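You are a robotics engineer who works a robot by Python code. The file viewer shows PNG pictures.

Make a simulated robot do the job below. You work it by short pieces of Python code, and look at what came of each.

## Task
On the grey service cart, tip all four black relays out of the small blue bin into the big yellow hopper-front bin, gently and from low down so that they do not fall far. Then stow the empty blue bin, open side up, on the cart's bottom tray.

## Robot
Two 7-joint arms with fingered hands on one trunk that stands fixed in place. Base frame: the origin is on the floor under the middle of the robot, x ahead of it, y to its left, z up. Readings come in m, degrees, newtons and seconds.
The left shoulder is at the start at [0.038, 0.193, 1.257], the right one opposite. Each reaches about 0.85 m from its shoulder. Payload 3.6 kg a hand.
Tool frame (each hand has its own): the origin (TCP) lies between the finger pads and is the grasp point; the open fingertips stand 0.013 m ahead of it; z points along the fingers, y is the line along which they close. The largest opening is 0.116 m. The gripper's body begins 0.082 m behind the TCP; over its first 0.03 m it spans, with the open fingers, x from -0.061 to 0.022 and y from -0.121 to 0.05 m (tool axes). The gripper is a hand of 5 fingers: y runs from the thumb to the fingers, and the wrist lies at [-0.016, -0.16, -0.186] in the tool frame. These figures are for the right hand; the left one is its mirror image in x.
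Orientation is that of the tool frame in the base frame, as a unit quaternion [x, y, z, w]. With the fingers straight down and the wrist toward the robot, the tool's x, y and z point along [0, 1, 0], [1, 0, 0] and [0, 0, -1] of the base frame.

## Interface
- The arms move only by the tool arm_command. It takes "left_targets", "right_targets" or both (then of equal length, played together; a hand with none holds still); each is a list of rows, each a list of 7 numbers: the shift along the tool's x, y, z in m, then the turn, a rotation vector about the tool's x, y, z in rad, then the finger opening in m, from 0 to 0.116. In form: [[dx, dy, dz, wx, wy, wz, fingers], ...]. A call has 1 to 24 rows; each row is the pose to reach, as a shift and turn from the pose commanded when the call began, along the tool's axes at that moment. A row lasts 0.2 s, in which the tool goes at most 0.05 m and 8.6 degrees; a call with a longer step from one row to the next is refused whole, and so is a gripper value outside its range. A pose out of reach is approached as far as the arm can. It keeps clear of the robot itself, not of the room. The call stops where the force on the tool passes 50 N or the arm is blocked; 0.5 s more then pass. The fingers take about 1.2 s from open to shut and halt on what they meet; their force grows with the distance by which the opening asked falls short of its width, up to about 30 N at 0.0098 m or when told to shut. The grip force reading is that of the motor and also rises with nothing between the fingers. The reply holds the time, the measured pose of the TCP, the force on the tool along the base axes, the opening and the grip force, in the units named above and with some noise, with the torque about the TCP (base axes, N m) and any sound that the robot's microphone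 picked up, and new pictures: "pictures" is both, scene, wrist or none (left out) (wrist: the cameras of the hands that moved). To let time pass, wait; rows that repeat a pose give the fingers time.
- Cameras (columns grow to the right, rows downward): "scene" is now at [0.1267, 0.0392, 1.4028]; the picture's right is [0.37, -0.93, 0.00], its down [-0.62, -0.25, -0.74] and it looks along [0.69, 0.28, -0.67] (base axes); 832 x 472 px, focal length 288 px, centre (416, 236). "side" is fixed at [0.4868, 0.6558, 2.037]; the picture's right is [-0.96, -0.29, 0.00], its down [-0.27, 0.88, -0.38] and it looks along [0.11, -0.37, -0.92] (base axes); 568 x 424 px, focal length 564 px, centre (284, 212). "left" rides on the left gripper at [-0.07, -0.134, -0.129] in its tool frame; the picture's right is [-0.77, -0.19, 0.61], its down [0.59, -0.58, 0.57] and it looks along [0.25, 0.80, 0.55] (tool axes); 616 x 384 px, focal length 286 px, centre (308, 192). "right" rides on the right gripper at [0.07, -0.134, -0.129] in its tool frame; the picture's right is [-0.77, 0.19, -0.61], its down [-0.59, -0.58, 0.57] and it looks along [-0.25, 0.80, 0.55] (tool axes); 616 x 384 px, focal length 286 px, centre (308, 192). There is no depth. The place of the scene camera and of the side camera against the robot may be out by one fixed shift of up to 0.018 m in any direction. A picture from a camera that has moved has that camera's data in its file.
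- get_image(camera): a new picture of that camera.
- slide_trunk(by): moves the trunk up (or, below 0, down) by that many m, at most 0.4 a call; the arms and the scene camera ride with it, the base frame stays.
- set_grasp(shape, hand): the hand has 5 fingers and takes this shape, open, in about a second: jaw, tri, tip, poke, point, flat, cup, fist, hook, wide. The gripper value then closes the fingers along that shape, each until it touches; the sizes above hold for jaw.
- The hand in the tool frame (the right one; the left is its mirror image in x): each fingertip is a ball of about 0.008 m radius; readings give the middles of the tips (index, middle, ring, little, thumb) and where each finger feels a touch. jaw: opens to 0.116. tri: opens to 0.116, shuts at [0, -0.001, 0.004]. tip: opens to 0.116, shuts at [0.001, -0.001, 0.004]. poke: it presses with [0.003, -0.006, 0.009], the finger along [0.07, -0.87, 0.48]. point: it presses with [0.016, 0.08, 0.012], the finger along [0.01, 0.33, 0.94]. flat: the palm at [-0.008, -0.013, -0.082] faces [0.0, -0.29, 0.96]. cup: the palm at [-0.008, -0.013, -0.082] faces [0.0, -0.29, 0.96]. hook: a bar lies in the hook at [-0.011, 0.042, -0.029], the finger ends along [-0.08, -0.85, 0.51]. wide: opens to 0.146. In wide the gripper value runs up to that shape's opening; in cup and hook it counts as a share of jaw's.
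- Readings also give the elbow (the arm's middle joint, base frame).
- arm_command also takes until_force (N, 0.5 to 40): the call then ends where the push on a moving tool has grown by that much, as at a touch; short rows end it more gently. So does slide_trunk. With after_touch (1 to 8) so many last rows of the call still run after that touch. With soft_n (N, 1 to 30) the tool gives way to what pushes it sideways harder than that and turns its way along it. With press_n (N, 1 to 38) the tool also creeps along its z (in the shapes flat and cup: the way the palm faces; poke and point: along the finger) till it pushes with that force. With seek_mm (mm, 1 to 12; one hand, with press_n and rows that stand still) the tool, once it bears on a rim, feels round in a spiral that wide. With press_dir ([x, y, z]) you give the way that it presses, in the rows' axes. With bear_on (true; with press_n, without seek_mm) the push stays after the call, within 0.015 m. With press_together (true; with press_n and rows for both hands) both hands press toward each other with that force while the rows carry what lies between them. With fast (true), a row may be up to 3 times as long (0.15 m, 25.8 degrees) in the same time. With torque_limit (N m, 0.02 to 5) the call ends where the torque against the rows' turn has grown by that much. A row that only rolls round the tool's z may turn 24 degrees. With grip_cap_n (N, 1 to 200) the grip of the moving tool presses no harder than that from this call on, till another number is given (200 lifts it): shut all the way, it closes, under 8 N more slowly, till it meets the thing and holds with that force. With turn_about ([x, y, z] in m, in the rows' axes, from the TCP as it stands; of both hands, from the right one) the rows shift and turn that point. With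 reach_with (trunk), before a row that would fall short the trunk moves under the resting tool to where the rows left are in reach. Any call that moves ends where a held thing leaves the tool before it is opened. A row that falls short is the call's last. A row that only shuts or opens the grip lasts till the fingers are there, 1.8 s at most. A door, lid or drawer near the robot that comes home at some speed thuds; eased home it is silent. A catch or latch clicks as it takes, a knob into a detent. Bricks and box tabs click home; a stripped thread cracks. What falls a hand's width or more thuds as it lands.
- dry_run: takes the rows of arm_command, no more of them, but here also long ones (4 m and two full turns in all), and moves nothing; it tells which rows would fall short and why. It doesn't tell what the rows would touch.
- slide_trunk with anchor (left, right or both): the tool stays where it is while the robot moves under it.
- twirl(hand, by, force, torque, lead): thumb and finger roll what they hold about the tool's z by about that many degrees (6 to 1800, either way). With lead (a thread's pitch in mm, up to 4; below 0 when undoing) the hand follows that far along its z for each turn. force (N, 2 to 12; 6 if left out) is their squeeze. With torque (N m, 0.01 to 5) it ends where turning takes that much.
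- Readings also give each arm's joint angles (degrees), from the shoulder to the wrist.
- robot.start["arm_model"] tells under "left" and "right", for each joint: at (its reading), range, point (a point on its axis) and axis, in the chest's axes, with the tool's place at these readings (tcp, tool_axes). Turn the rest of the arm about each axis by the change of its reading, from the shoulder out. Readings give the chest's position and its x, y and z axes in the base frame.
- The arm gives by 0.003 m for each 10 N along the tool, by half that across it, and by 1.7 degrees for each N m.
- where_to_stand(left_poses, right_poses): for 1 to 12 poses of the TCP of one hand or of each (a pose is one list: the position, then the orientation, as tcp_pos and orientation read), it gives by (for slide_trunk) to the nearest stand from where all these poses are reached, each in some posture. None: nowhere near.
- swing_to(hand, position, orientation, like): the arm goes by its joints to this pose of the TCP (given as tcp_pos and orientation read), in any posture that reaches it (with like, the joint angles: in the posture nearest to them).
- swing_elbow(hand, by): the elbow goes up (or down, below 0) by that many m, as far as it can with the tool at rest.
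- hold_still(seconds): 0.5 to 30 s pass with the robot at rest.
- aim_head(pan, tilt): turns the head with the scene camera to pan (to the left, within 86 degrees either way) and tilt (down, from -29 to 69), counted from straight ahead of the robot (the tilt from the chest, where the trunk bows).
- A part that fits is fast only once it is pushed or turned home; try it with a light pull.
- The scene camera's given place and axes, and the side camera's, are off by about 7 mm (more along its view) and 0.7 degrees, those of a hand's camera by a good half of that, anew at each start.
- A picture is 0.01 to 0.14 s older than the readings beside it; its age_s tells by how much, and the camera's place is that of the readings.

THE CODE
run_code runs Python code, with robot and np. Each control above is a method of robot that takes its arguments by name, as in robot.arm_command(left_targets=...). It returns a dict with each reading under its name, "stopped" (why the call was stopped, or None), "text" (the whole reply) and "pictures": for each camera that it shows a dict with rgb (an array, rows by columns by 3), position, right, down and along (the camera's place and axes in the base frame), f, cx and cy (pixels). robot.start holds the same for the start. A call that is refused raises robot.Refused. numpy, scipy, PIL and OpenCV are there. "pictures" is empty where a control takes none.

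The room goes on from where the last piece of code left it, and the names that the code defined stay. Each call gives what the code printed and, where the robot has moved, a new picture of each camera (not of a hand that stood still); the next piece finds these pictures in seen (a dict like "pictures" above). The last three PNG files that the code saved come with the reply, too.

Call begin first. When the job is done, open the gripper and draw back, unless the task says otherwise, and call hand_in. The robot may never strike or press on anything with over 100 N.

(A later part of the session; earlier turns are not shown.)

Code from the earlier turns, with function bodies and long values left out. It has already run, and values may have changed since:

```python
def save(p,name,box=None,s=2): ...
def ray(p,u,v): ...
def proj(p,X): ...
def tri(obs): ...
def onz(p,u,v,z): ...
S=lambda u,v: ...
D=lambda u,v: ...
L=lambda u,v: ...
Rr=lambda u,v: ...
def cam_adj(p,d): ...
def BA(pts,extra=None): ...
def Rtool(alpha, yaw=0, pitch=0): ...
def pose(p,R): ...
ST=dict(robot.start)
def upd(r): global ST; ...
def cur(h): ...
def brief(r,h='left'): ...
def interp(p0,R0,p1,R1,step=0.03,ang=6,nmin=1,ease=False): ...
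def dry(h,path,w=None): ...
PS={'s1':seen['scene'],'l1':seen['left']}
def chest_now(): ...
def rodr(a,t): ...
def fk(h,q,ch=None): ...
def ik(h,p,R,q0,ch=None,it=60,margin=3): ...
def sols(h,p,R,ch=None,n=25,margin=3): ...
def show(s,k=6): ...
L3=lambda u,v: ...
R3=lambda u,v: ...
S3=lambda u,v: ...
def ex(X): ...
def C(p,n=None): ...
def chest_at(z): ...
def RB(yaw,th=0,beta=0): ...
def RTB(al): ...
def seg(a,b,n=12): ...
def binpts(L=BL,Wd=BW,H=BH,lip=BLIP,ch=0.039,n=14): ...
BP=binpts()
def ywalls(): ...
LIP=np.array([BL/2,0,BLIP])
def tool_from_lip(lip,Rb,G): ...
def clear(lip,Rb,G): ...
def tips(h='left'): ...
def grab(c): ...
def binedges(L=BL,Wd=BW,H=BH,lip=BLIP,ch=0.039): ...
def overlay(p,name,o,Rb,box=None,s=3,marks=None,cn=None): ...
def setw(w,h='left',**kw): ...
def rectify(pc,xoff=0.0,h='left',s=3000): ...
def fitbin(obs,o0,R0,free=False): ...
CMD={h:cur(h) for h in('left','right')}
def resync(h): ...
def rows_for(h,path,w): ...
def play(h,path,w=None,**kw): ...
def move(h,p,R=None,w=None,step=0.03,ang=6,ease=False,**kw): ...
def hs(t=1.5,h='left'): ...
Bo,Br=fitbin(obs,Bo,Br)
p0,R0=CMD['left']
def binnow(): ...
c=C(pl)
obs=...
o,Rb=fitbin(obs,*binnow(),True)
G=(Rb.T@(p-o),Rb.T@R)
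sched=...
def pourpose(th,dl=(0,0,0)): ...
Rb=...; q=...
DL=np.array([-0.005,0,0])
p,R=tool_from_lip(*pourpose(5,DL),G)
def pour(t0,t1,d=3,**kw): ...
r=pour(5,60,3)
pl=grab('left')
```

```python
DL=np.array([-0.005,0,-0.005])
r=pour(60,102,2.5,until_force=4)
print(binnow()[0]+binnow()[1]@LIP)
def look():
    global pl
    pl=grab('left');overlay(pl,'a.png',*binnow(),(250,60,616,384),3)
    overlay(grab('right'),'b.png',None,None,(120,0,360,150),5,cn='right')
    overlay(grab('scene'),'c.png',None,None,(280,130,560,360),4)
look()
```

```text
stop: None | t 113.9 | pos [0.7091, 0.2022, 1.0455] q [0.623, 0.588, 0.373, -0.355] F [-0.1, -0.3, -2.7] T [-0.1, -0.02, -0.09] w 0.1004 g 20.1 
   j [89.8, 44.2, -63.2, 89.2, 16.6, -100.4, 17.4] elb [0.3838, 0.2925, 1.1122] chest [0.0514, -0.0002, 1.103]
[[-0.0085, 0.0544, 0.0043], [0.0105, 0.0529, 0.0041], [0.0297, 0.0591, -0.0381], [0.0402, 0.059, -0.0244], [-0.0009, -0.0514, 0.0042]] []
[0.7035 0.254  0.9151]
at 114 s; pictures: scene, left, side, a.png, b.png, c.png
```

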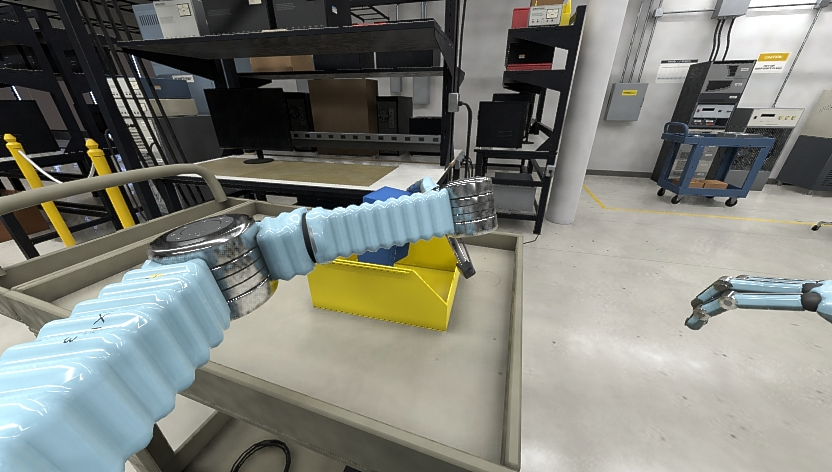

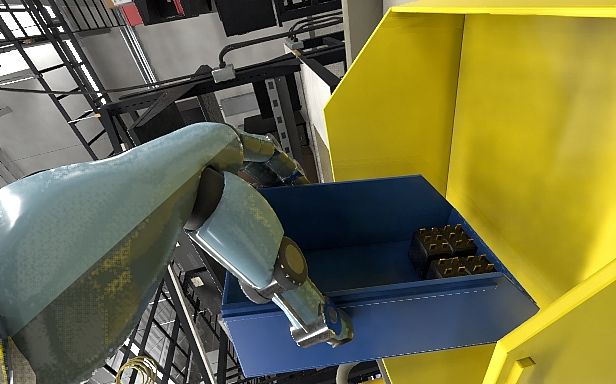

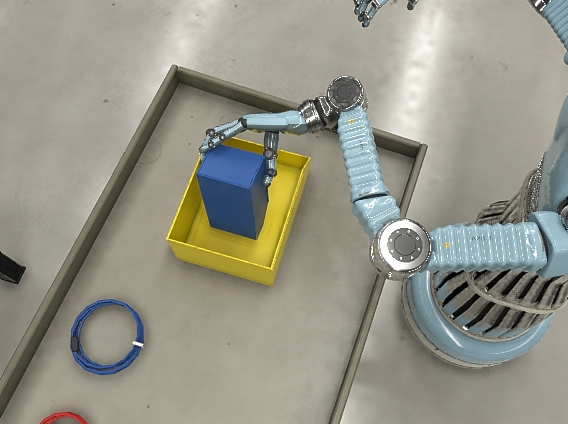

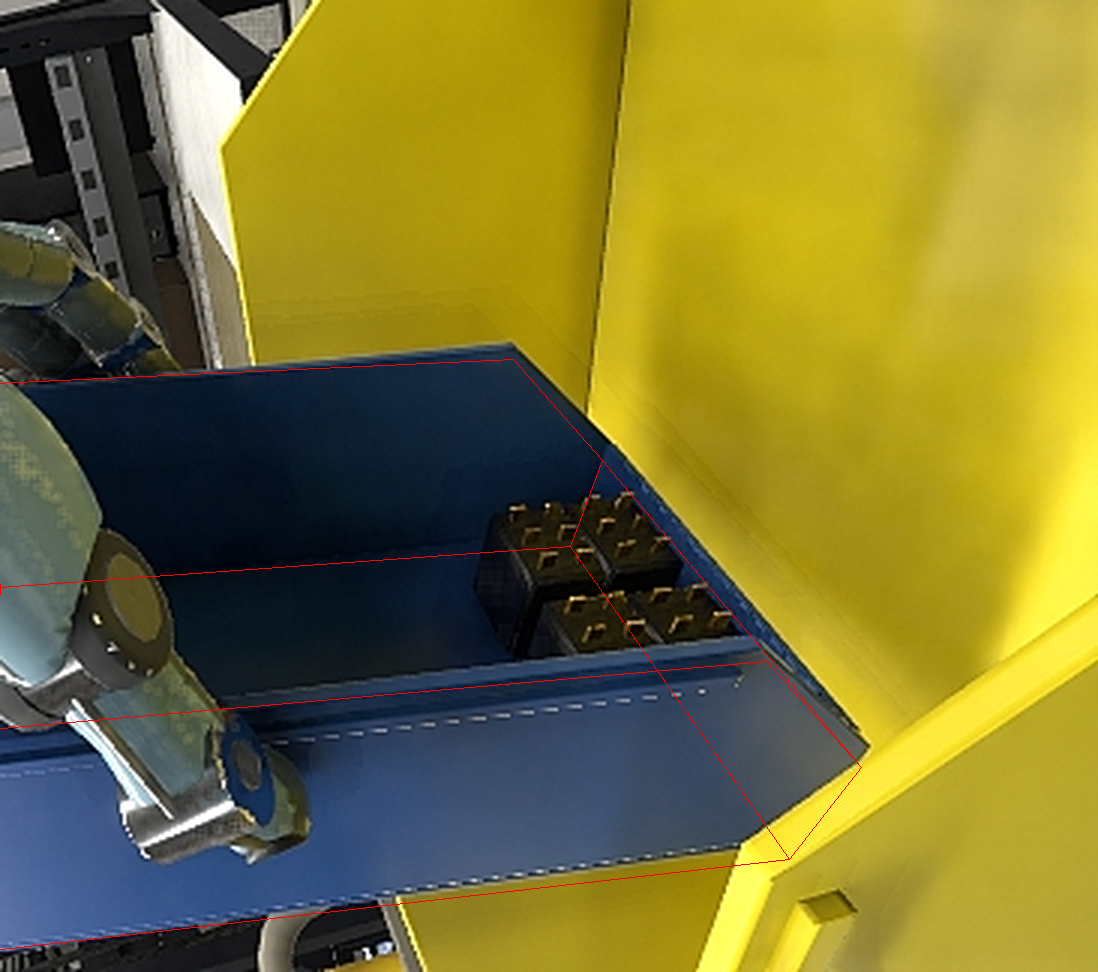

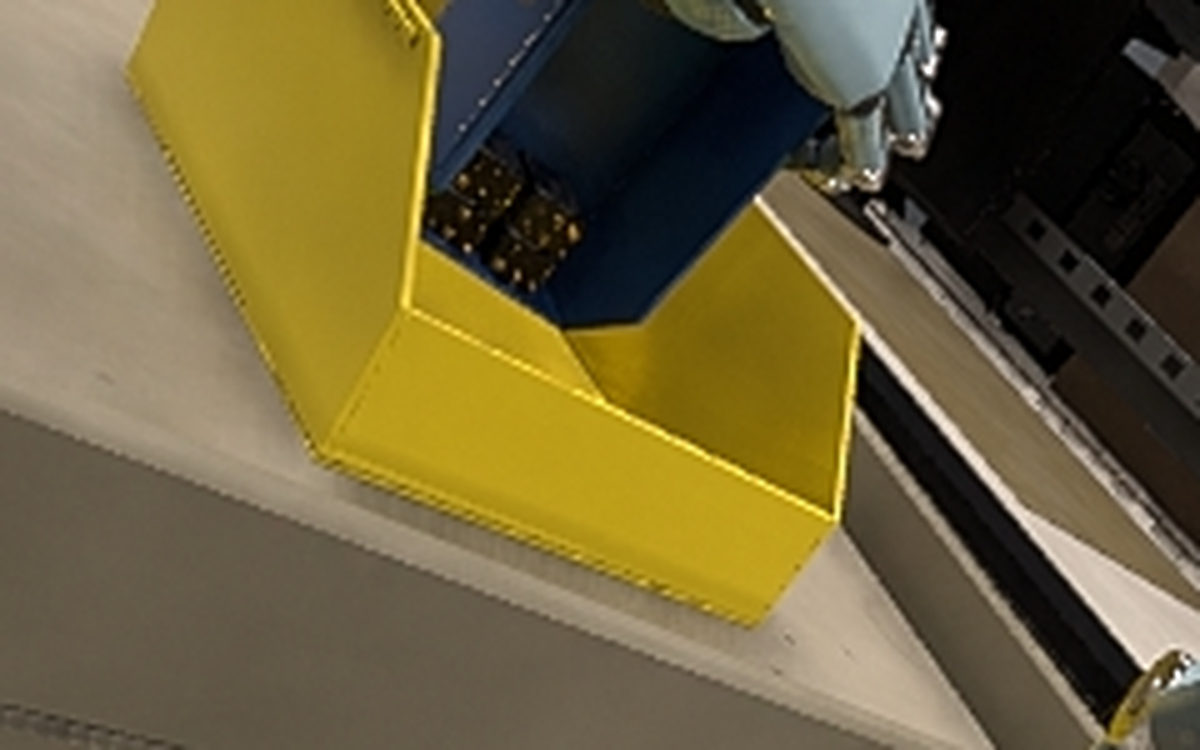

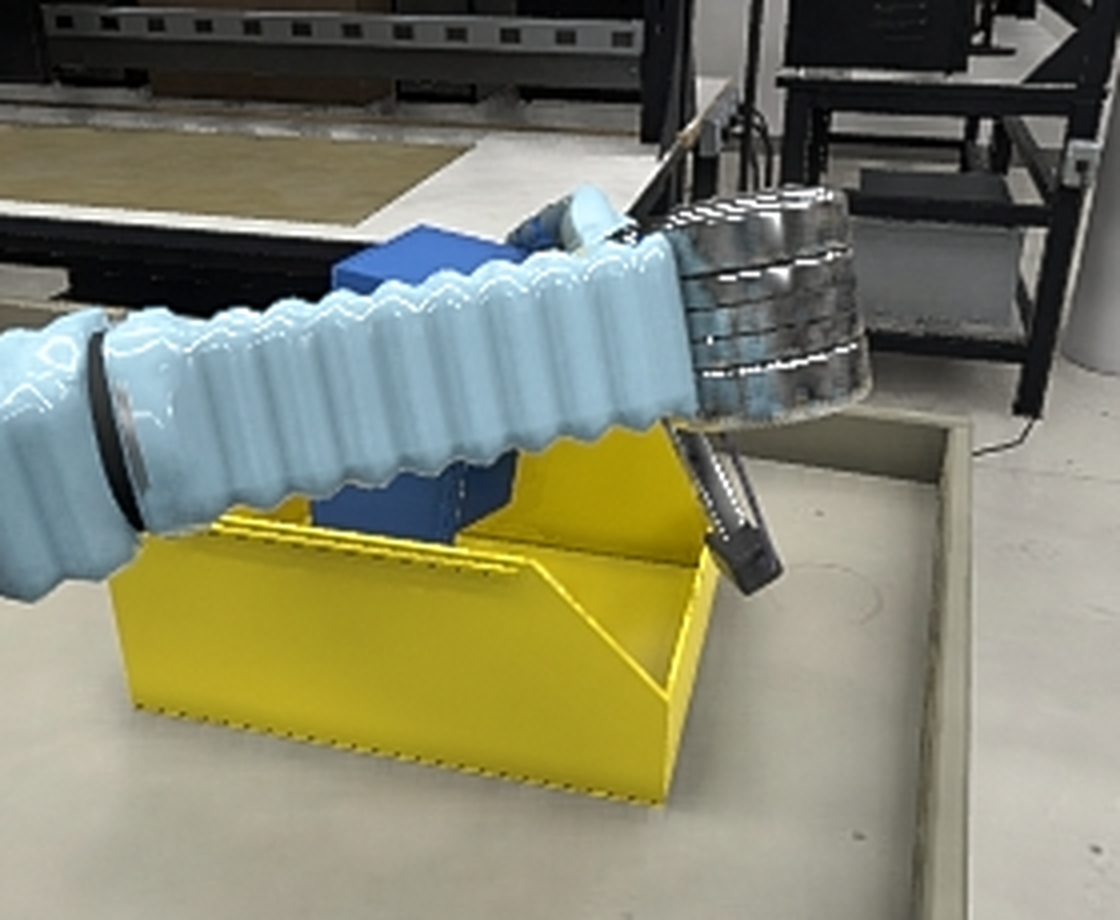

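```python
r=pour(102,116,1.0,until_force=4)
r=hs(1)
print(binnow()[0]+binnow()[1]@LIP, pl['position'])
look()
```

```text
stop: None | t 117.3 | pos [0.7074, 0.1741, 1.0311] q [0.587, 0.524, 0.444, -0.428] F [-1.1, -0.8, -0.7] T [-0.04, -0.01, -0.03] w 0.1004 g 20.0 
   j [90.8, 38.5, -72.0, 86.9, 9.5, -102.9, 12.8] elb [0.3957, 0.2633, 1.1033] chest [0.0514, -0.0002, 1.103]
[[-0.0064, 0.0543, 0.0043], [0.0097, 0.0538, 0.0038], [0.031, 0.0575, -0.0387], [0.041, 0.0573, -0.0241], [-0.0001, -0.0508, 0.0042]] []
mean F [-0.2, 0.3, -1.7] T [-0.06, -0.01, 0.01] w 0.1004 g 20.1 touch [[-0.0069, 0.053, 0.0034], [0.0106, 0.0545, 0.0038], [0.0312, 0.0581, -0.0391], [0.0414, 0.0576, -0.0247], [-0.0009, -0.0512, 0.0039]] ['left_mean force: [0.13, -0.12, -1.04]', 'right_mean force: [0.02, 0.11, 0.15]']
[0.7021 0.2565 0.9174] [0.5667 0.0621 1.0477]
at 118 s; pictures: scene, left, side, a.png, b.png, c.png
```

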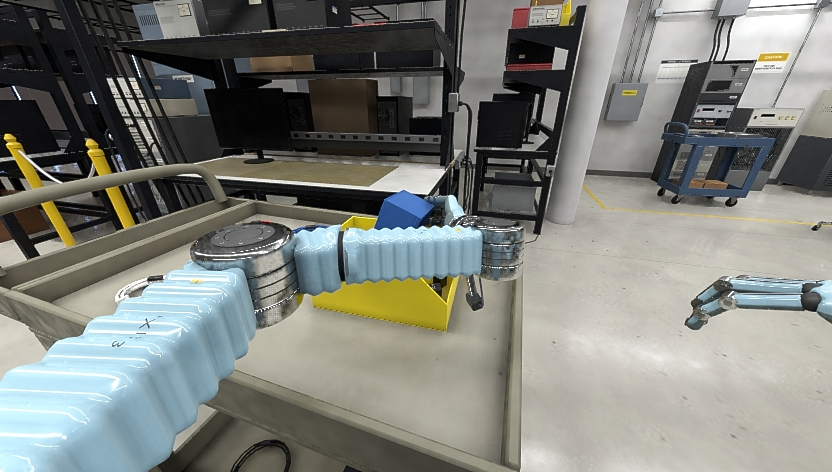

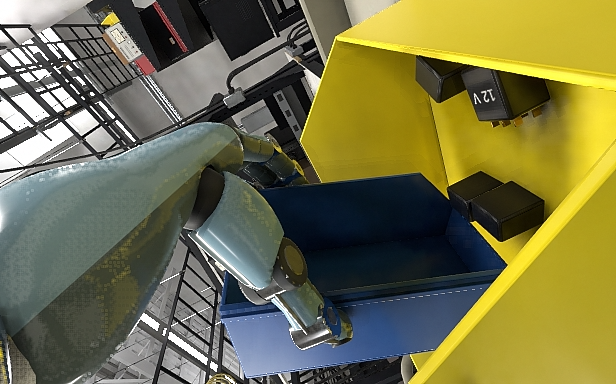

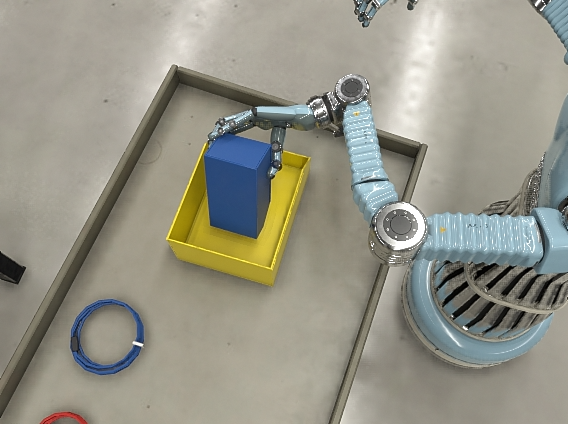

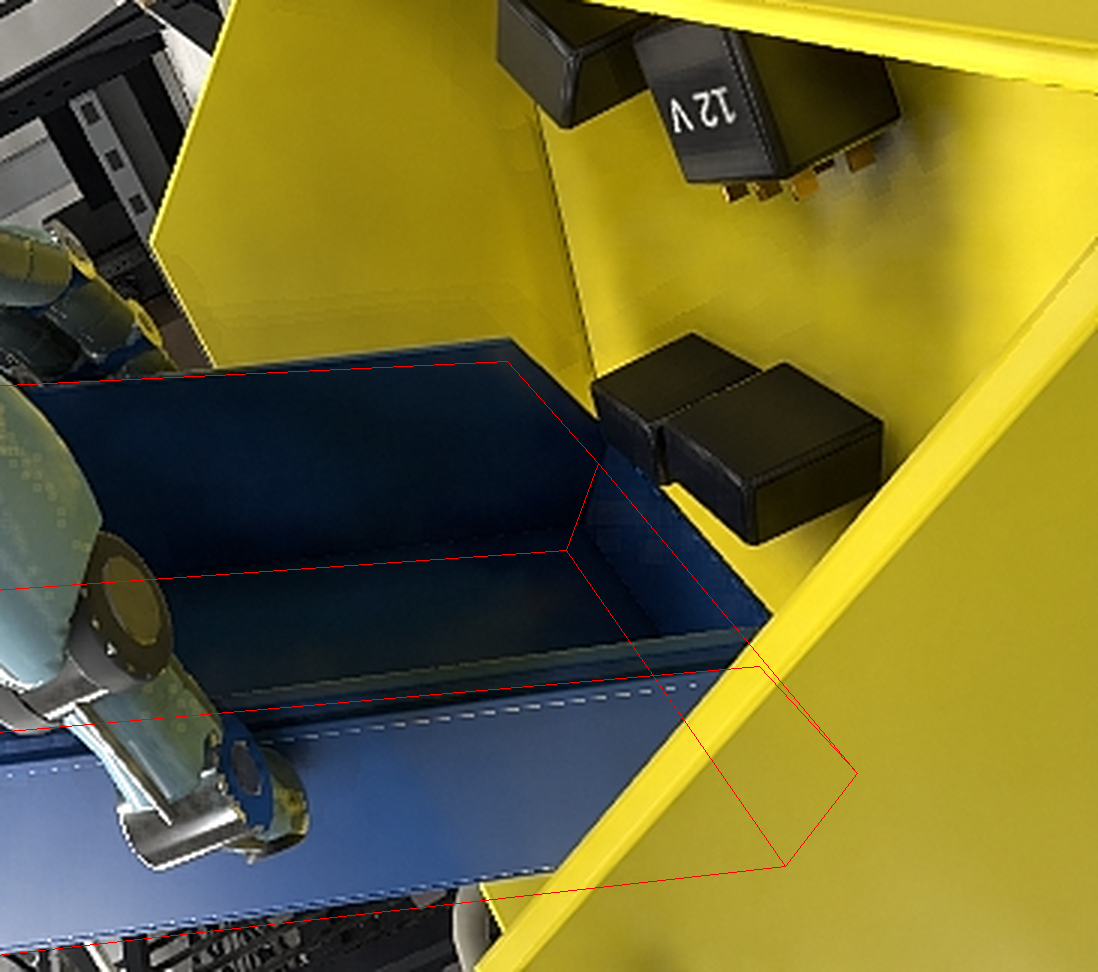

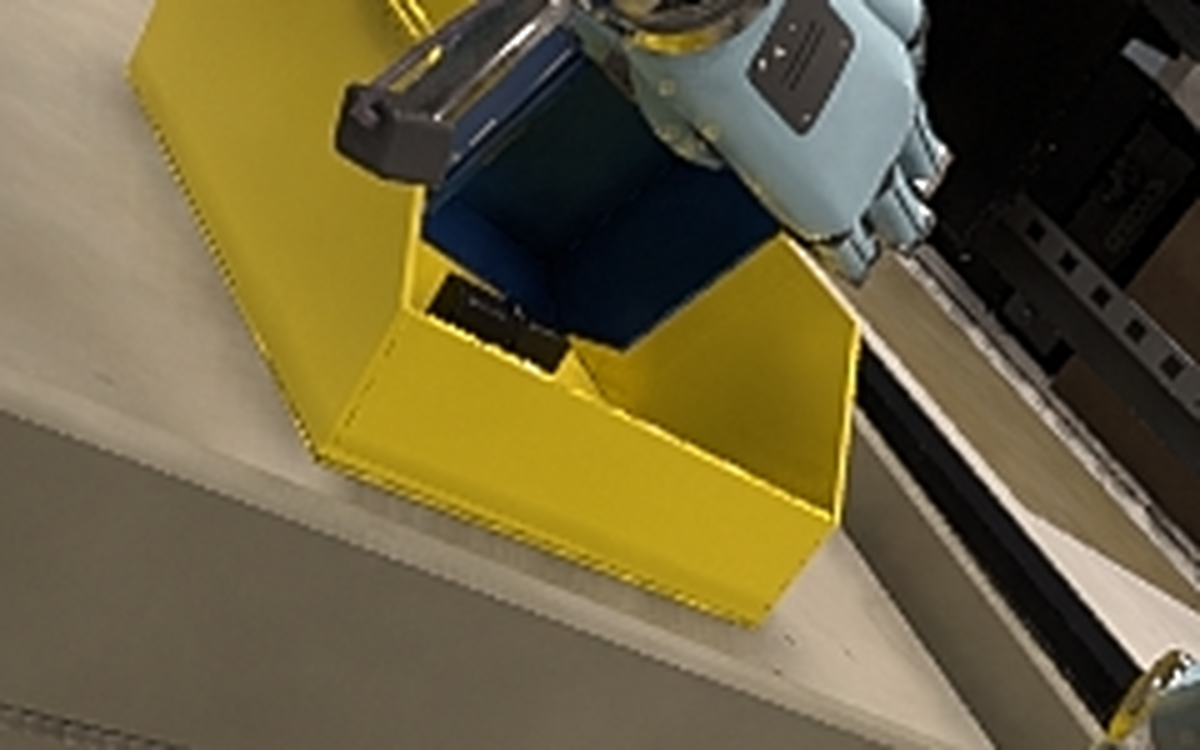

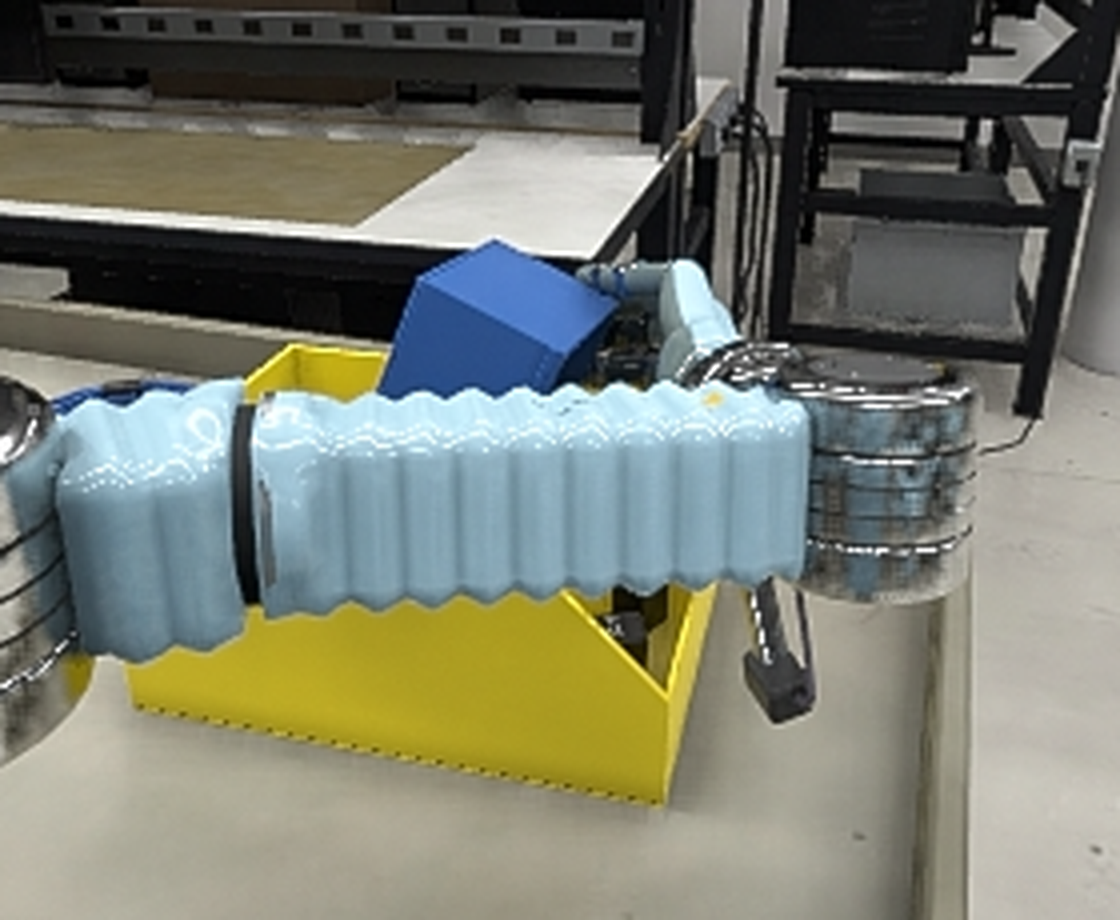

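```python
DL=np.array([-0.005,0,0.04])
p,R=tool_from_lip(*pourpose(116,DL),G)
r=move('left',p,R,step=0.008,until_force=4)
path=[tool_from_lip(*pourpose(t,DL*np.array([1,1,np.interp(t,[5,50,116],[0,1,1])])),G) for t in np.linspace(116,5,25)[1:]]
r=play('left',path);brief(r)
Rb=RB(20);o=np.array([0.56,0.45,1.04]);
r=move('left',o+Rb@G[0],Rb@G[1],step=0.025)
pl=grab('left');overlay(pl,'a.png',*binnow(),(150,100,616,384),3)
overlay(grab('side'),'b.png',None,None,(140,110,340,310),5)
```

```text
err mm [ 0.5  0.6 -0.4] deg 0.29
stop: None | t 121.4 | pos [0.7082, 0.1756, 1.0748] q [0.588, 0.524, 0.444, -0.428] F [0.0, 0.7, -1.2] T [-0.05, 0.03, 0.0] w 0.1 g 19.5 
   j [95.1, 40.0, -70.7, 86.9, 12.9, -103.3, 9.6] elb [0.3947, 0.2698, 1.1322] chest [0.0514, -0.0003, 1.1029]
   touch [[-0.0084, 0.0526, 0.0033], [0.01, 0.054, 0.0027], [0.0309, 0.0583, -0.0377], [0.0405, 0.0567, -0.0242], [-0.0007, -0.0521, 0.0041]]
stop: None | t 127.3 | pos [0.6683, 0.3519, 1.1198] q [0.619, 0.726, -0.177, 0.24] F [-0.7, -0.2, -1.4] T [0.01, -0.01, -0.02] w 0.1005 g 20.1 
   j [57.1, 68.7, 0.4, 81.2, 74.7, -73.9, 35.7] elb [0.2597, 0.4482, 1.0748] chest [0.0497, -0.0006, 1.1042]
err mm [ 0.6  1.1 -0.1] deg 0.33
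stop: None | t 129.4 | pos [0.5435, 0.4916, 1.1006] q [0.518, 0.784, -0.175, 0.295] F [-0.1, 0.3, -1.1] T [0.03, 0.01, -0.02] w 0.1005 g 20.0 
   j [18.1, 72.9, 39.4, 91.5, 79.5, -75.8, 37.5] elb [0.1364, 0.4928, 1.0325] chest [0.0499, -0.0006, 1.1042]
   touch [[-0.008, 0.0533, 0.0041], [0.0103, 0.0544, 0.0046], [0.0303, 0.0569, -0.0387], [0.0418, 0.0565, -0.0226], [-0.0013, -0.051, 0.0039]]
at 129 s; pictures: scene, left, side, a.png, b.png
```

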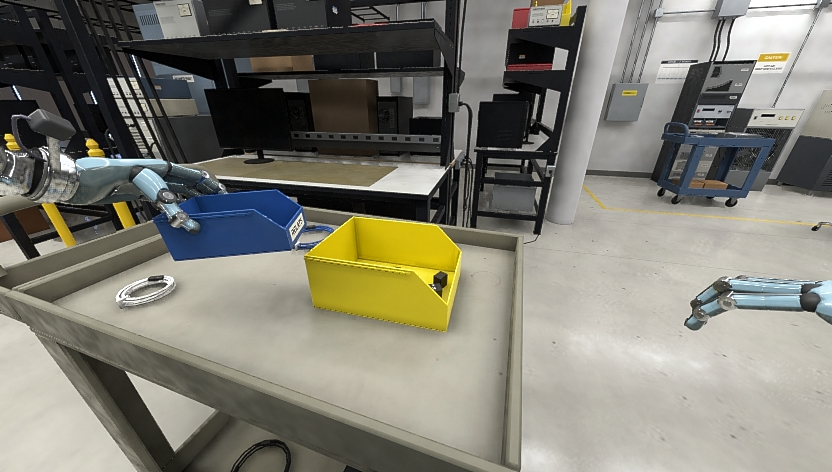

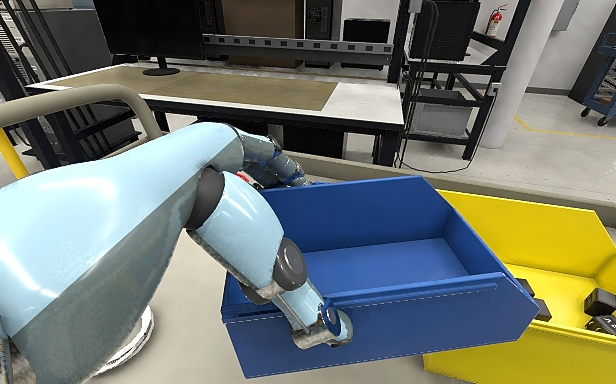

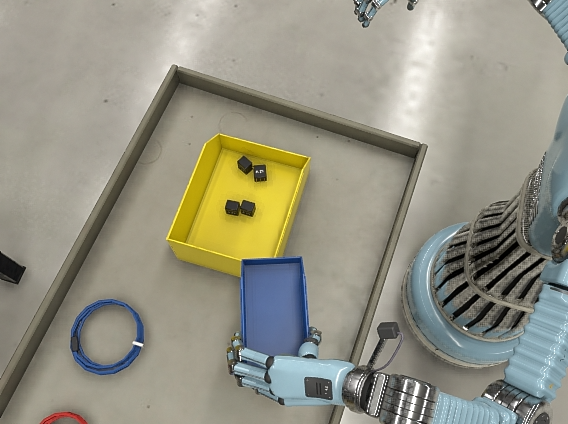

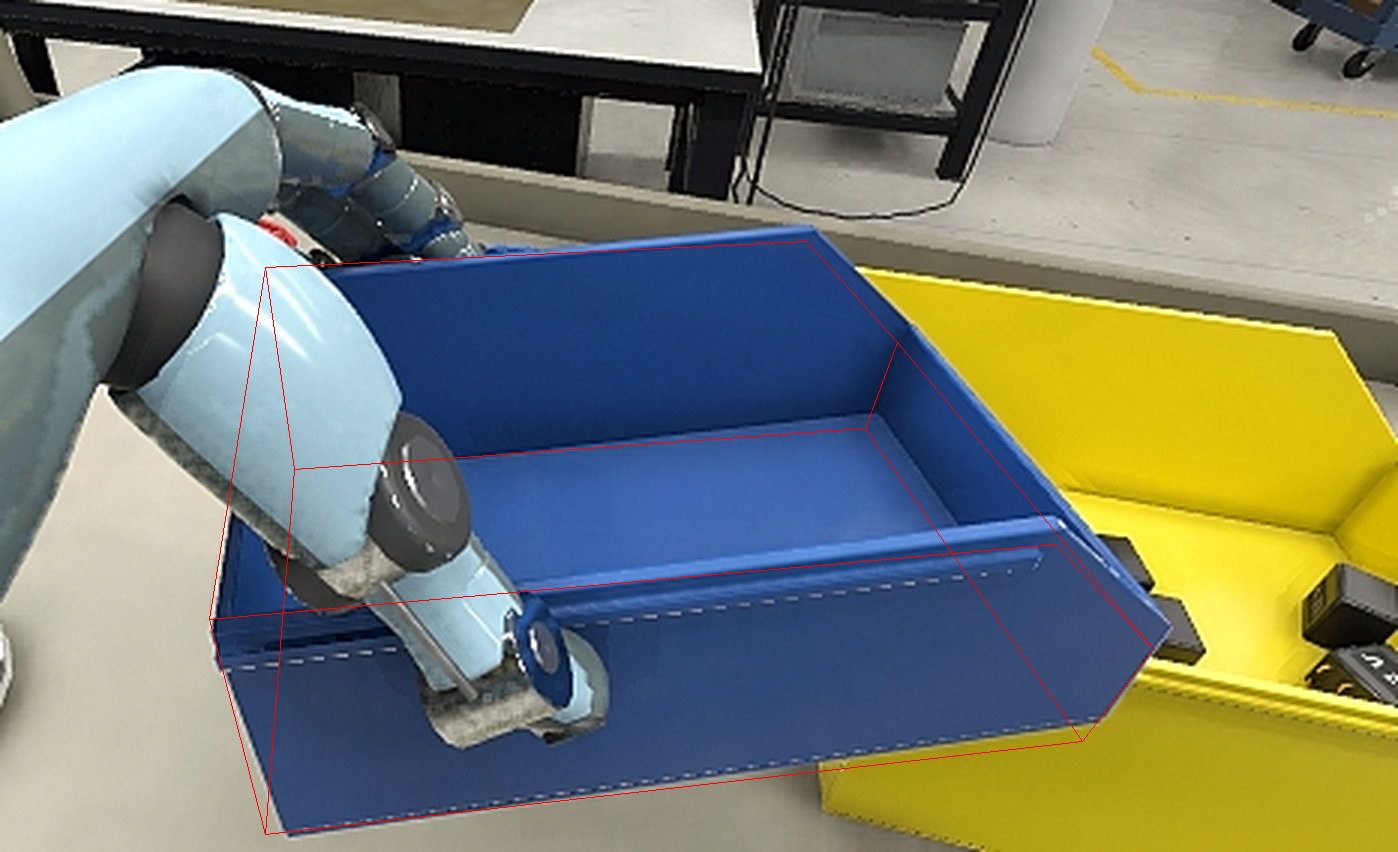

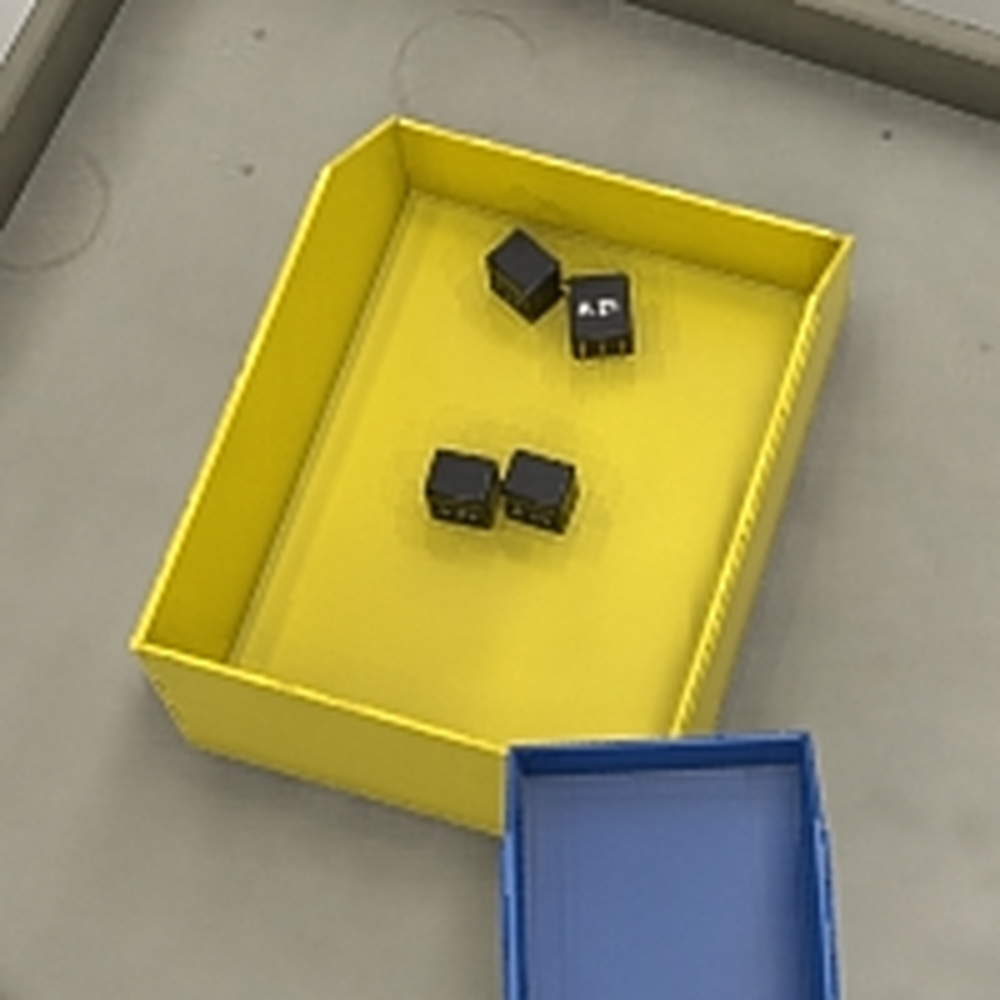

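```python
c=C(pl)
obs=[(c,k,150+u/3,100+v/3) for k,u,v in[('fc',815,226),('ffl',915,325),('fnl',1173,627),('fnb',1102,720),('nc',1060,525),('bnt',211,630),('bnb',287,837)]]
o,Rb=fitbin(obs,*binnow(),True)
p,R=cur('left');G=(Rb.T@(p-o),Rb.T@R);print(G)
def tb(o,yaw,th=0,beta=0):
    Rb=RB(yaw,th,beta);return np.array(o)+Rb@G[0],Rb@G[1]
# bottom tray layout from the earlier views
r3=C(PS['r3']);s3=C(PS['s3'])
top=onz(r3,470/4,1035/4,0.255);print('box far right top',top)
for z in(0.16,0.175,0.19):print(z,onz(r3,425/4,1105/4,z))
for nm,(u,v),z in[('box near left top',(653,1208),.255),('box left top far',(762,1040),.255),('coil right',(520,1105),.19),('coil near',(400,1162),.19),('coil r2',(470,1148),.19),('coil far',(535,1040),.19),('rim in a',(150,1085),.23),('rim in b',(975,1580),.23)]:
    print(nm,onz(s3,190+u/4,60+v/4,z))
q=np.array(ST['left_joint angles'])
for o,yaw,zc in[([0.42,0.52,1.04],20,1.104),([0.26,0.55,1.04],15,1.104),([0.25,0.55,0.9],15,1.104),([0.25,0.55,0.75],20,1.104),([0.25,0.55,0.62],20,1.104),([0.25,0.55,0.42],20,0.9),([0.32,0.52,0.38],50,0.9),([0.42,0.49,0.34],85,0.9),([0.55,0.475,0.30],85,0.9),([0.55,0.475,0.18],85,0.9)]:
    p,R=tb(o,yaw);q,e,P=ik('left',p,R,q,chest_at(zc));b=BP@RB(yaw).T+o
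    print(o,yaw,np.round(q),round(e,4),'elb',np.round(P[3],2),'wr',np.round(P[5],2),'binmaxx',round(b[:,0].max(),3))
```

```text
bin [0.5631 0.4474 1.0417] yaw,roll,tilt [19.6  0.5 -3.5] res [-1.7 -0.2 -1.9 -1.   0.2  0.5  1.4  0.7  0.3  0.8  0.5 -0.2  0.1 -1. ]
(array([-0.0445, -0.0031,  0.0618]), array([[-0.8023, -0.0714,  0.5927],
       [-0.0416,  0.9971,  0.0637],
       [-0.5955,  0.0265, -0.8029]]))
box far right top [0.6777 0.1091 0.255 ]
0.16 [0.6796 0.1127 0.16  ]
0.175 [0.674  0.1044 0.175 ]
0.19 [0.6684 0.0962 0.19  ]
box near left top [0.5013 0.3745 0.255 ]
box left top far [0.6663 0.3627 0.255 ]
coil right [0.5588 0.5594 0.19  ]
coil near [0.4752 0.6246 0.19  ]
coil r2 [0.5084 0.5759 0.19  ]
coil far [0.6193 0.5859 0.19  ]
rim in a [0.4385 0.8526 0.23  ]
rim in b [0.3763 0.0605 0.23  ]
[0.42, 0.52, 1.04] 20 [ -0.  68.  70.  93.  85. -92.  25.] 0.0 elb [0.06 0.49 1.01] wr [0.2  0.61 1.24] binmaxx 0.502
[0.26, 0.55, 1.04] 15 [ -12.   65.   96.   85.   93. -111.   10.] 0.0002 elb [0.01 0.49 1.01] wr [0.05 0.66 1.24] binmaxx 0.335
[0.25, 0.55, 0.9] 15 [  -9.   46.   90.   90.   88. -107.   -4.] 0.0 elb [-0.01  0.43  0.92] wr [0.04 0.66 1.1 ] binmaxx 0.325
[0.25, 0.55, 0.75] 20 [ -7.  29.  86.  88.  79. -97. -21.] 0.0 elb [-0.01  0.37  0.85] wr [0.03 0.64 0.95] binmaxx 0.332
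[0.25, 0.55, 0.62] 20 [ -4.  25.  83.  68.  75. -89. -43.] 0.0001 elb [0.01 0.35 0.84] wr [0.03 0.64 0.82] binmaxx 0.332
[0.25, 0.55, 0.42] 20 [  0.  25.  88.  66.  85. -91. -47.] 0.0001 elb [0.03 0.35 0.65] wr [0.03 0.64 0.62] binmaxx 0.332
[0.32, 0.52, 0.38] 50 [ 11.  -4.  89.  99.  68. -66. -25.] 0.0 elb [0.07 0.2  0.59] wr [0.09 0.49 0.58] binmaxx 0.426
[0.42, 0.49, 0.34] 85 [ 65. -20. 129. 110.  40. -42. -34.] 0.0001 elb [0.3  0.06 0.64] wr [0.25 0.33 0.54] binmaxx 0.519
[0.55, 0.475, 0.3] 85 [ 71. -16. 120.  90.  42. -20. -44.] 0.0002 elb [0.34 0.08 0.66] wr [0.38 0.31 0.5 ] binmaxx 0.649
[0.55, 0.475, 0.18] 85 [ 33.  -0.  51.  48.  69.  22. -18.] 0.0001 elb [0.21 0.19 0.58] wr [0.38 0.31 0.38] binmaxx 0.649
at 129 s; pictures: none, as the robot has not moved
```

```python
way=[tb([0.42,0.52,1.04],15),tb([0.27,0.56,1.03],5),tb([0.26,0.56,0.88],5),tb([0.26,0.55,0.72],10)]
print(dry('left',way))
upd(robot.aim_head(pan=50,tilt=40))
r=move('left',*way[0],step=0.025)
r=move('left',*way[1],step=0.025)
o,Rb=binnow();print((BP@Rb.T+o).max(0))
```

```text
every row is in reach
left fingertips at the last pose, as now bent (base frame): [[0.307, 0.598, 0.784], [0.306, 0.612, 0.774], [0.304, 0.628, 0.765], [0.3, 0.653, 0.772], [0.194, 0.576, 0.777]]
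err mm [ 0.7 -0.9 -1.2] deg 0.14
stop: None | t 132.6 | pos [0.4061, 0.5613, 1.1006] q [0.554, 0.771, -0.172, 0.264] F [1.3, 0.1, -0.5] T [0.02, 0.03, -0.05] w 0.1006 g 19.9 
   j [3.2, 69.4, 68.2, 87.5, 87.5, -93.8, 18.8] elb [0.0755, 0.4921, 1.0133] chest [0.0497, -0.0005, 1.1042]
   touch [[-0.0072, 0.0527, 0.0039], [0.0099, 0.0537, 0.0023], [0.0298, 0.0574, -0.039], [0.0421, 0.0561, -0.0225], [-0.0013, -0.0519, 0.0042]]
err mm [-1.2 -0.8 -1.1] deg 0.3
stop: None | t 134.3 | pos [0.2618, 0.6033, 1.0907] q [0.618, 0.72, -0.196, 0.248] F [0.2, 0.6, -0.3] T [0.02, 0.01, 0.0] w 0.1005 g 19.8 
   j [-22.0, 69.7, 87.7, 71.4, 106.7, -103.7, -3.8] elb [-0.0117, 0.4892, 1.047] chest [0.0499, -0.0007, 1.1061]
   touch [[-0.0078, 0.0534, 0.004], [0.0097, 0.0544, 0.0044], [0.0299, 0.0581, -0.0394], [0.0417, 0.0565, -0.0243], [0.0001, -0.052, 0.0046]]
[0.3295 0.6581 1.1055]
at 134 s; pictures: scene, left, side
```

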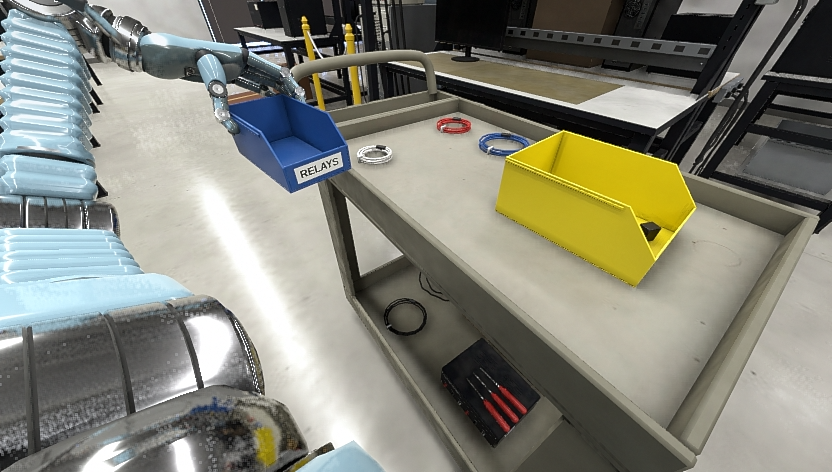

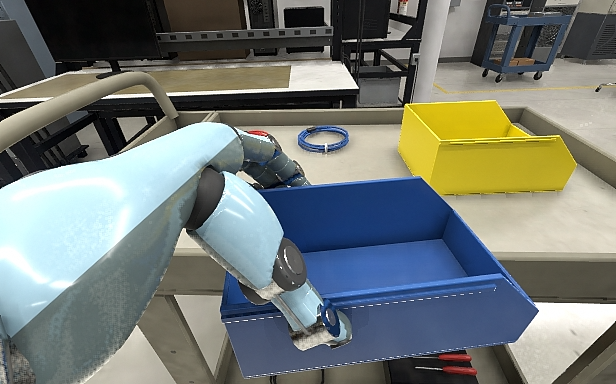

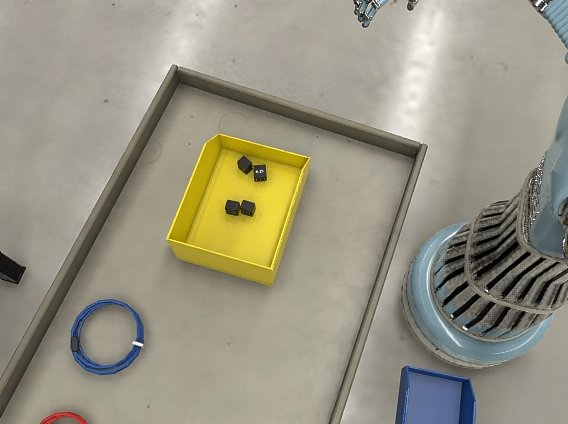

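```python
r=move('left',*way[2],step=0.025)
r=move('left',*way[3],step=0.025)
r=move('left',*tb([0.26,0.55,0.62],15),step=0.025)
upd(robot.aim_head(pan=45,tilt=40))
PS['l4']=grab('left')
# right hand pose whose camera looks at head and cart edge from the right
for yaw in (75,90,100):
    p=np.array([0.42,-0.36,1.0]);R=Rtool(90,yaw,15)
    s=sols('right',p,R);print(yaw,len(s));print(dry('right',[(p,R)]))
```

```text
err mm [-0.7 -0.2  1.5] deg 0.3
stop: None | t 136.0 | pos [0.2523, 0.6039, 0.9433] q [0.618, 0.72, -0.196, 0.248] F [0.3, 0.2, -0.8] T [0.01, 0.0, -0.01] w 0.1005 g 20.0 
   j [-20.8, 53.5, 75.9, 76.0, 104.3, -95.7, -17.9] elb [-0.0373, 0.4569, 0.9647] chest [0.0487, 0.0004, 1.1046]
   touch [[-0.0078, 0.0527, 0.0034], [0.0101, 0.0541, 0.0047], [0.0297, 0.0562, -0.0393], [0.0423, 0.0576, -0.0228], [-0.0007, -0.052, 0.004]]
err mm [0.3 0.4 1.1] deg 0.39
stop: None | t 137.8 | pos [0.2495, 0.5937, 0.7829] q [0.588, 0.747, -0.182, 0.252] F [0.6, -0.6, -1.3] T [0.06, -0.02, 0.0] w 0.1005 g 19.8 
   j [-16.1, 38.1, 67.3, 73.4, 95.4, -86.1, -33.0] elb [-0.0395, 0.4033, 0.8966] chest [0.0487, 0.0004, 1.1046]
   touch [[-0.0082, 0.052, 0.0042], [0.0102, 0.0541, 0.0034], [0.0298, 0.058, -0.0381], [0.0421, 0.0571, -0.0236], [-0.0005, -0.0519, 0.004]]
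err mm [-0.7  0.6 -1. ] deg 0.45
stop: None | t 139.2 | pos [0.2447, 0.5928, 0.6808] q [0.555, 0.769, -0.172, 0.266] F [0.0, 0.1, -1.2] T [0.05, 0.01, 0.02] w 0.1005 g 20.1 
   j [-11.7, 32.4, 64.9, 61.3, 92.2, -79.6, -46.2] elb [-0.0199, 0.3823, 0.8672] chest [0.0487, 0.0004, 1.1046]
   touch [[-0.0079, 0.0524, 0.0031], [0.0105, 0.0543, 0.0041], [0.0301, 0.0571, -0.0395], [0.0414, 0.0567, -0.0237], [-0.0011, -0.0518, 0.0039]]
75 22
every row is in reach
right fingertips at the last pose, as now bent (base frame): [[0.426, -0.295, 1.013], [0.445, -0.3, 1.013], [0.462, -0.306, 1.018], [0.476, -0.315, 1.037], [0.402, -0.421, 0.979]]
90 14
every row is in reach
right fingertips at the last pose, as now bent (base frame): [[0.409, -0.295, 1.013], [0.428, -0.295, 1.013], [0.446, -0.296, 1.018], [0.462, -0.301, 1.037], [0.418, -0.423, 0.979]]
100 18
every row is in reach
right fingertips at the last pose, as now bent (base frame): [[0.398, -0.297, 1.013], [0.417, -0.294, 1.013], [0.435, -0.292, 1.018], [0.451, -0.295, 1.037], [0.429, -0.423, 0.979]]
at 140 s; pictures: scene, left, side
```

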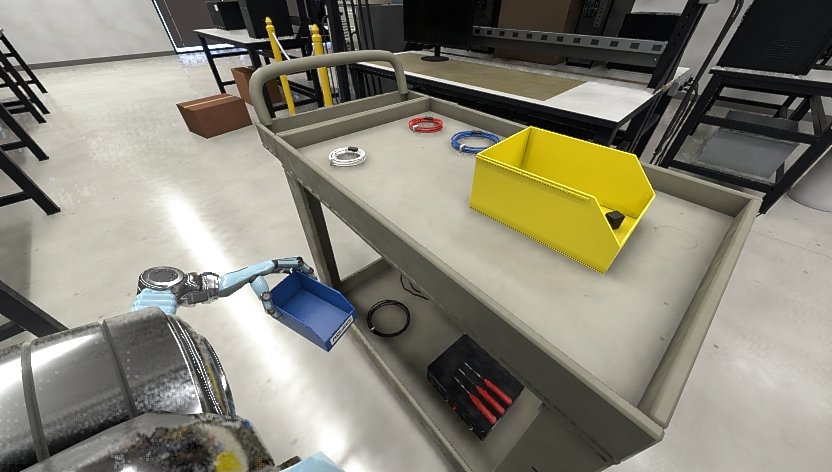

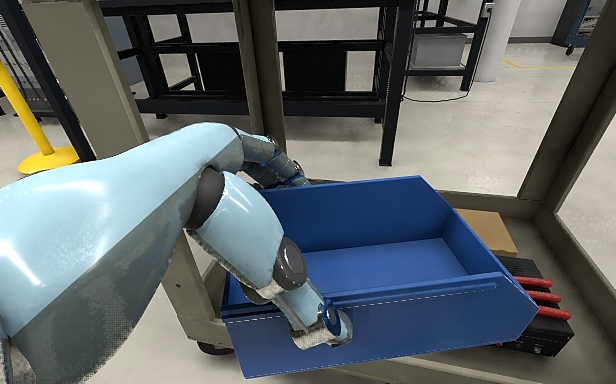

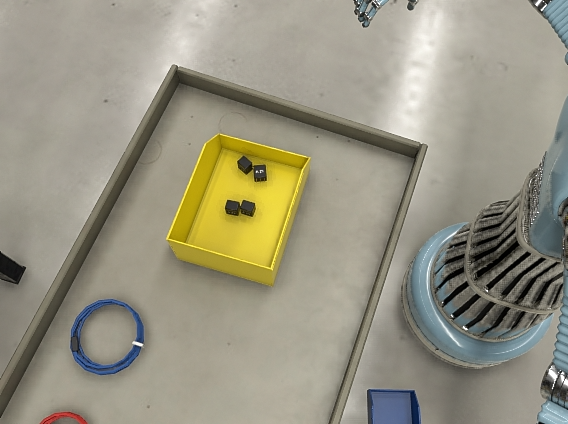

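```python
r=upd(robot.slide_trunk(by=-0.13));brief(r);brief(r,'right');print(r['chest axes']);resync('left');resync('right')
print(grab('scene')['position'])
```

```text
stop: None | t 142.3 | pos [0.2448, 0.5924, 0.5514] q [0.555, 0.77, -0.17, 0.264] F [-0.5, -0.9, -2.2] T [0.0, 0.02, -0.02] w 0.1011 g 19.8 
   j [-10.1, 31.8, 66.7, 60.5, 98.6, -80.3, -49.5] elb [-0.0053, 0.3772, 0.7489] chest [0.0936, 0.0002, 0.9785]
stop: None | t 142.3 | pos [0.5199, -0.2997, 0.8706] q [0.383, 0.919, 0.083, 0.035] F [0.4, -0.7, 0.1] T [-0.01, 0.04, 0.02] w 0.1157 g 0.1 
   j [18.3, 65.0, 34.6, 113.3, 100.7, -76.2, -23.4] elb [0.1685, -0.4785, 0.8504] chest [0.0936, 0.0002, 0.9785]
[[0.9501, 0.0, -0.3121], [0.0, 1.0, -0.0001], [0.3121, 0.0001, 0.9501]]
[0.2102 0.0745 1.1188]
at 142 s; pictures: scene, right, left, side
```

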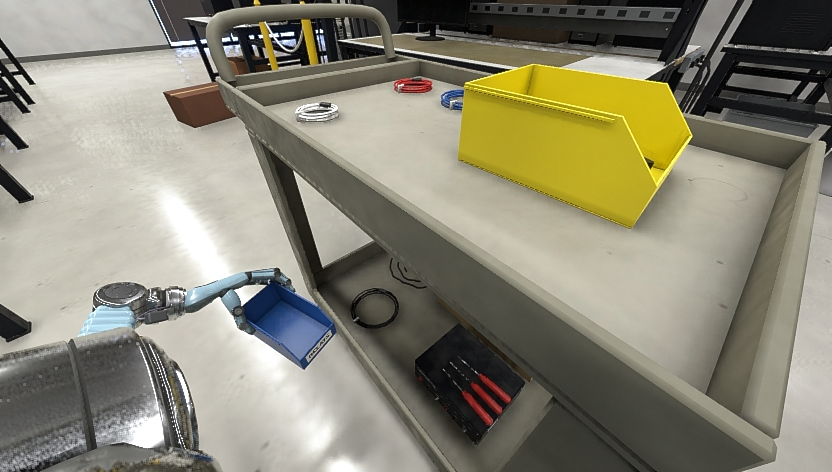

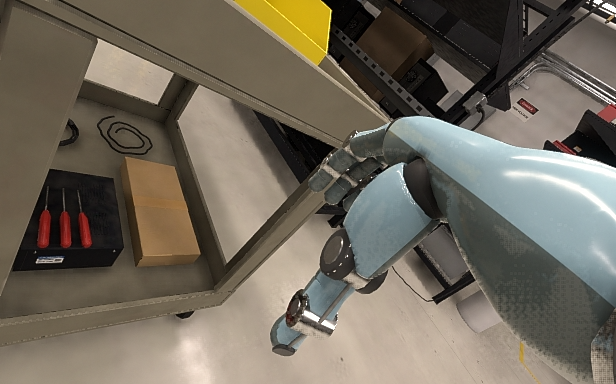

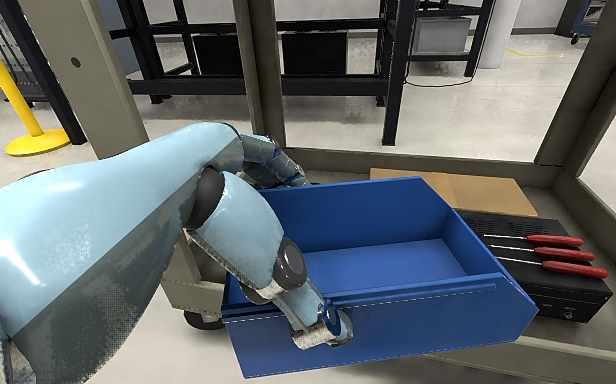

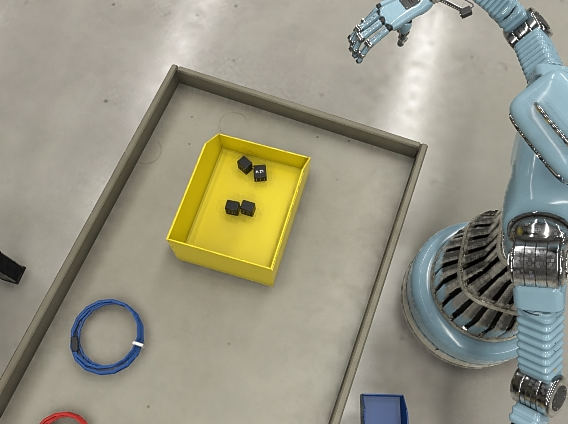

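```python
PS['l5']=seen['left'];PS['r5']=seen['right'];PS['s5']=seen['scene']
r=upd(robot.slide_trunk(by=-0.085));brief(r);brief(r,'right');print(r['chest axes'],r['trunk travel left (down, up)']);resync('left');resync('right')
PS['s6']=grab('scene');PS['l6']=grab('left');PS['r6']=grab('right');print(PS['s6']['position'])
for k,p in PS.items():p['name']={'l':'left','r':'right','s':'scene'}[k[0]]
save(PS['s6'],'a.png',(270,180,590,472),4)
save(PS['l6'],'b.png',(330,80,616,384),4)
save(PS['r6'],'c.png',(0,40,260,360),4)
```

```text
stop: None | t 143.9 | pos [0.245, 0.5931, 0.4671] q [0.554, 0.771, -0.175, 0.261] F [0.0, -0.2, -0.8] T [0.01, 0.05, 0.02] w 0.1011 g 20.4 
   j [-7.7, 31.3, 69.9, 59.8, 101.8, -82.6, -51.4] elb [0.0098, 0.3759, 0.6708] chest [0.1306, -0.0007, 0.8892]
stop: None | t 143.9 | pos [0.519, -0.3002, 0.7859] q [0.383, 0.919, 0.084, 0.032] F [0.4, -0.2, -0.7] T [-0.03, 0.02, -0.01] w 0.1157 g 0.1 
   j [16.3, 64.5, 46.2, 118.9, 103.8, -77.8, -21.5] elb [0.1791, -0.48, 0.7544] chest [0.1306, -0.0007, 0.8892]
[[0.8995, -0.0001, -0.437], [0.0, 1.0, -0.0002], [0.437, 0.0002, 0.8995]] [-0.083, 0.68]
[0.2603 0.0745 1.0236]
at 144 s; pictures: scene, right, left, side, a.png, b.png, c.png
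```

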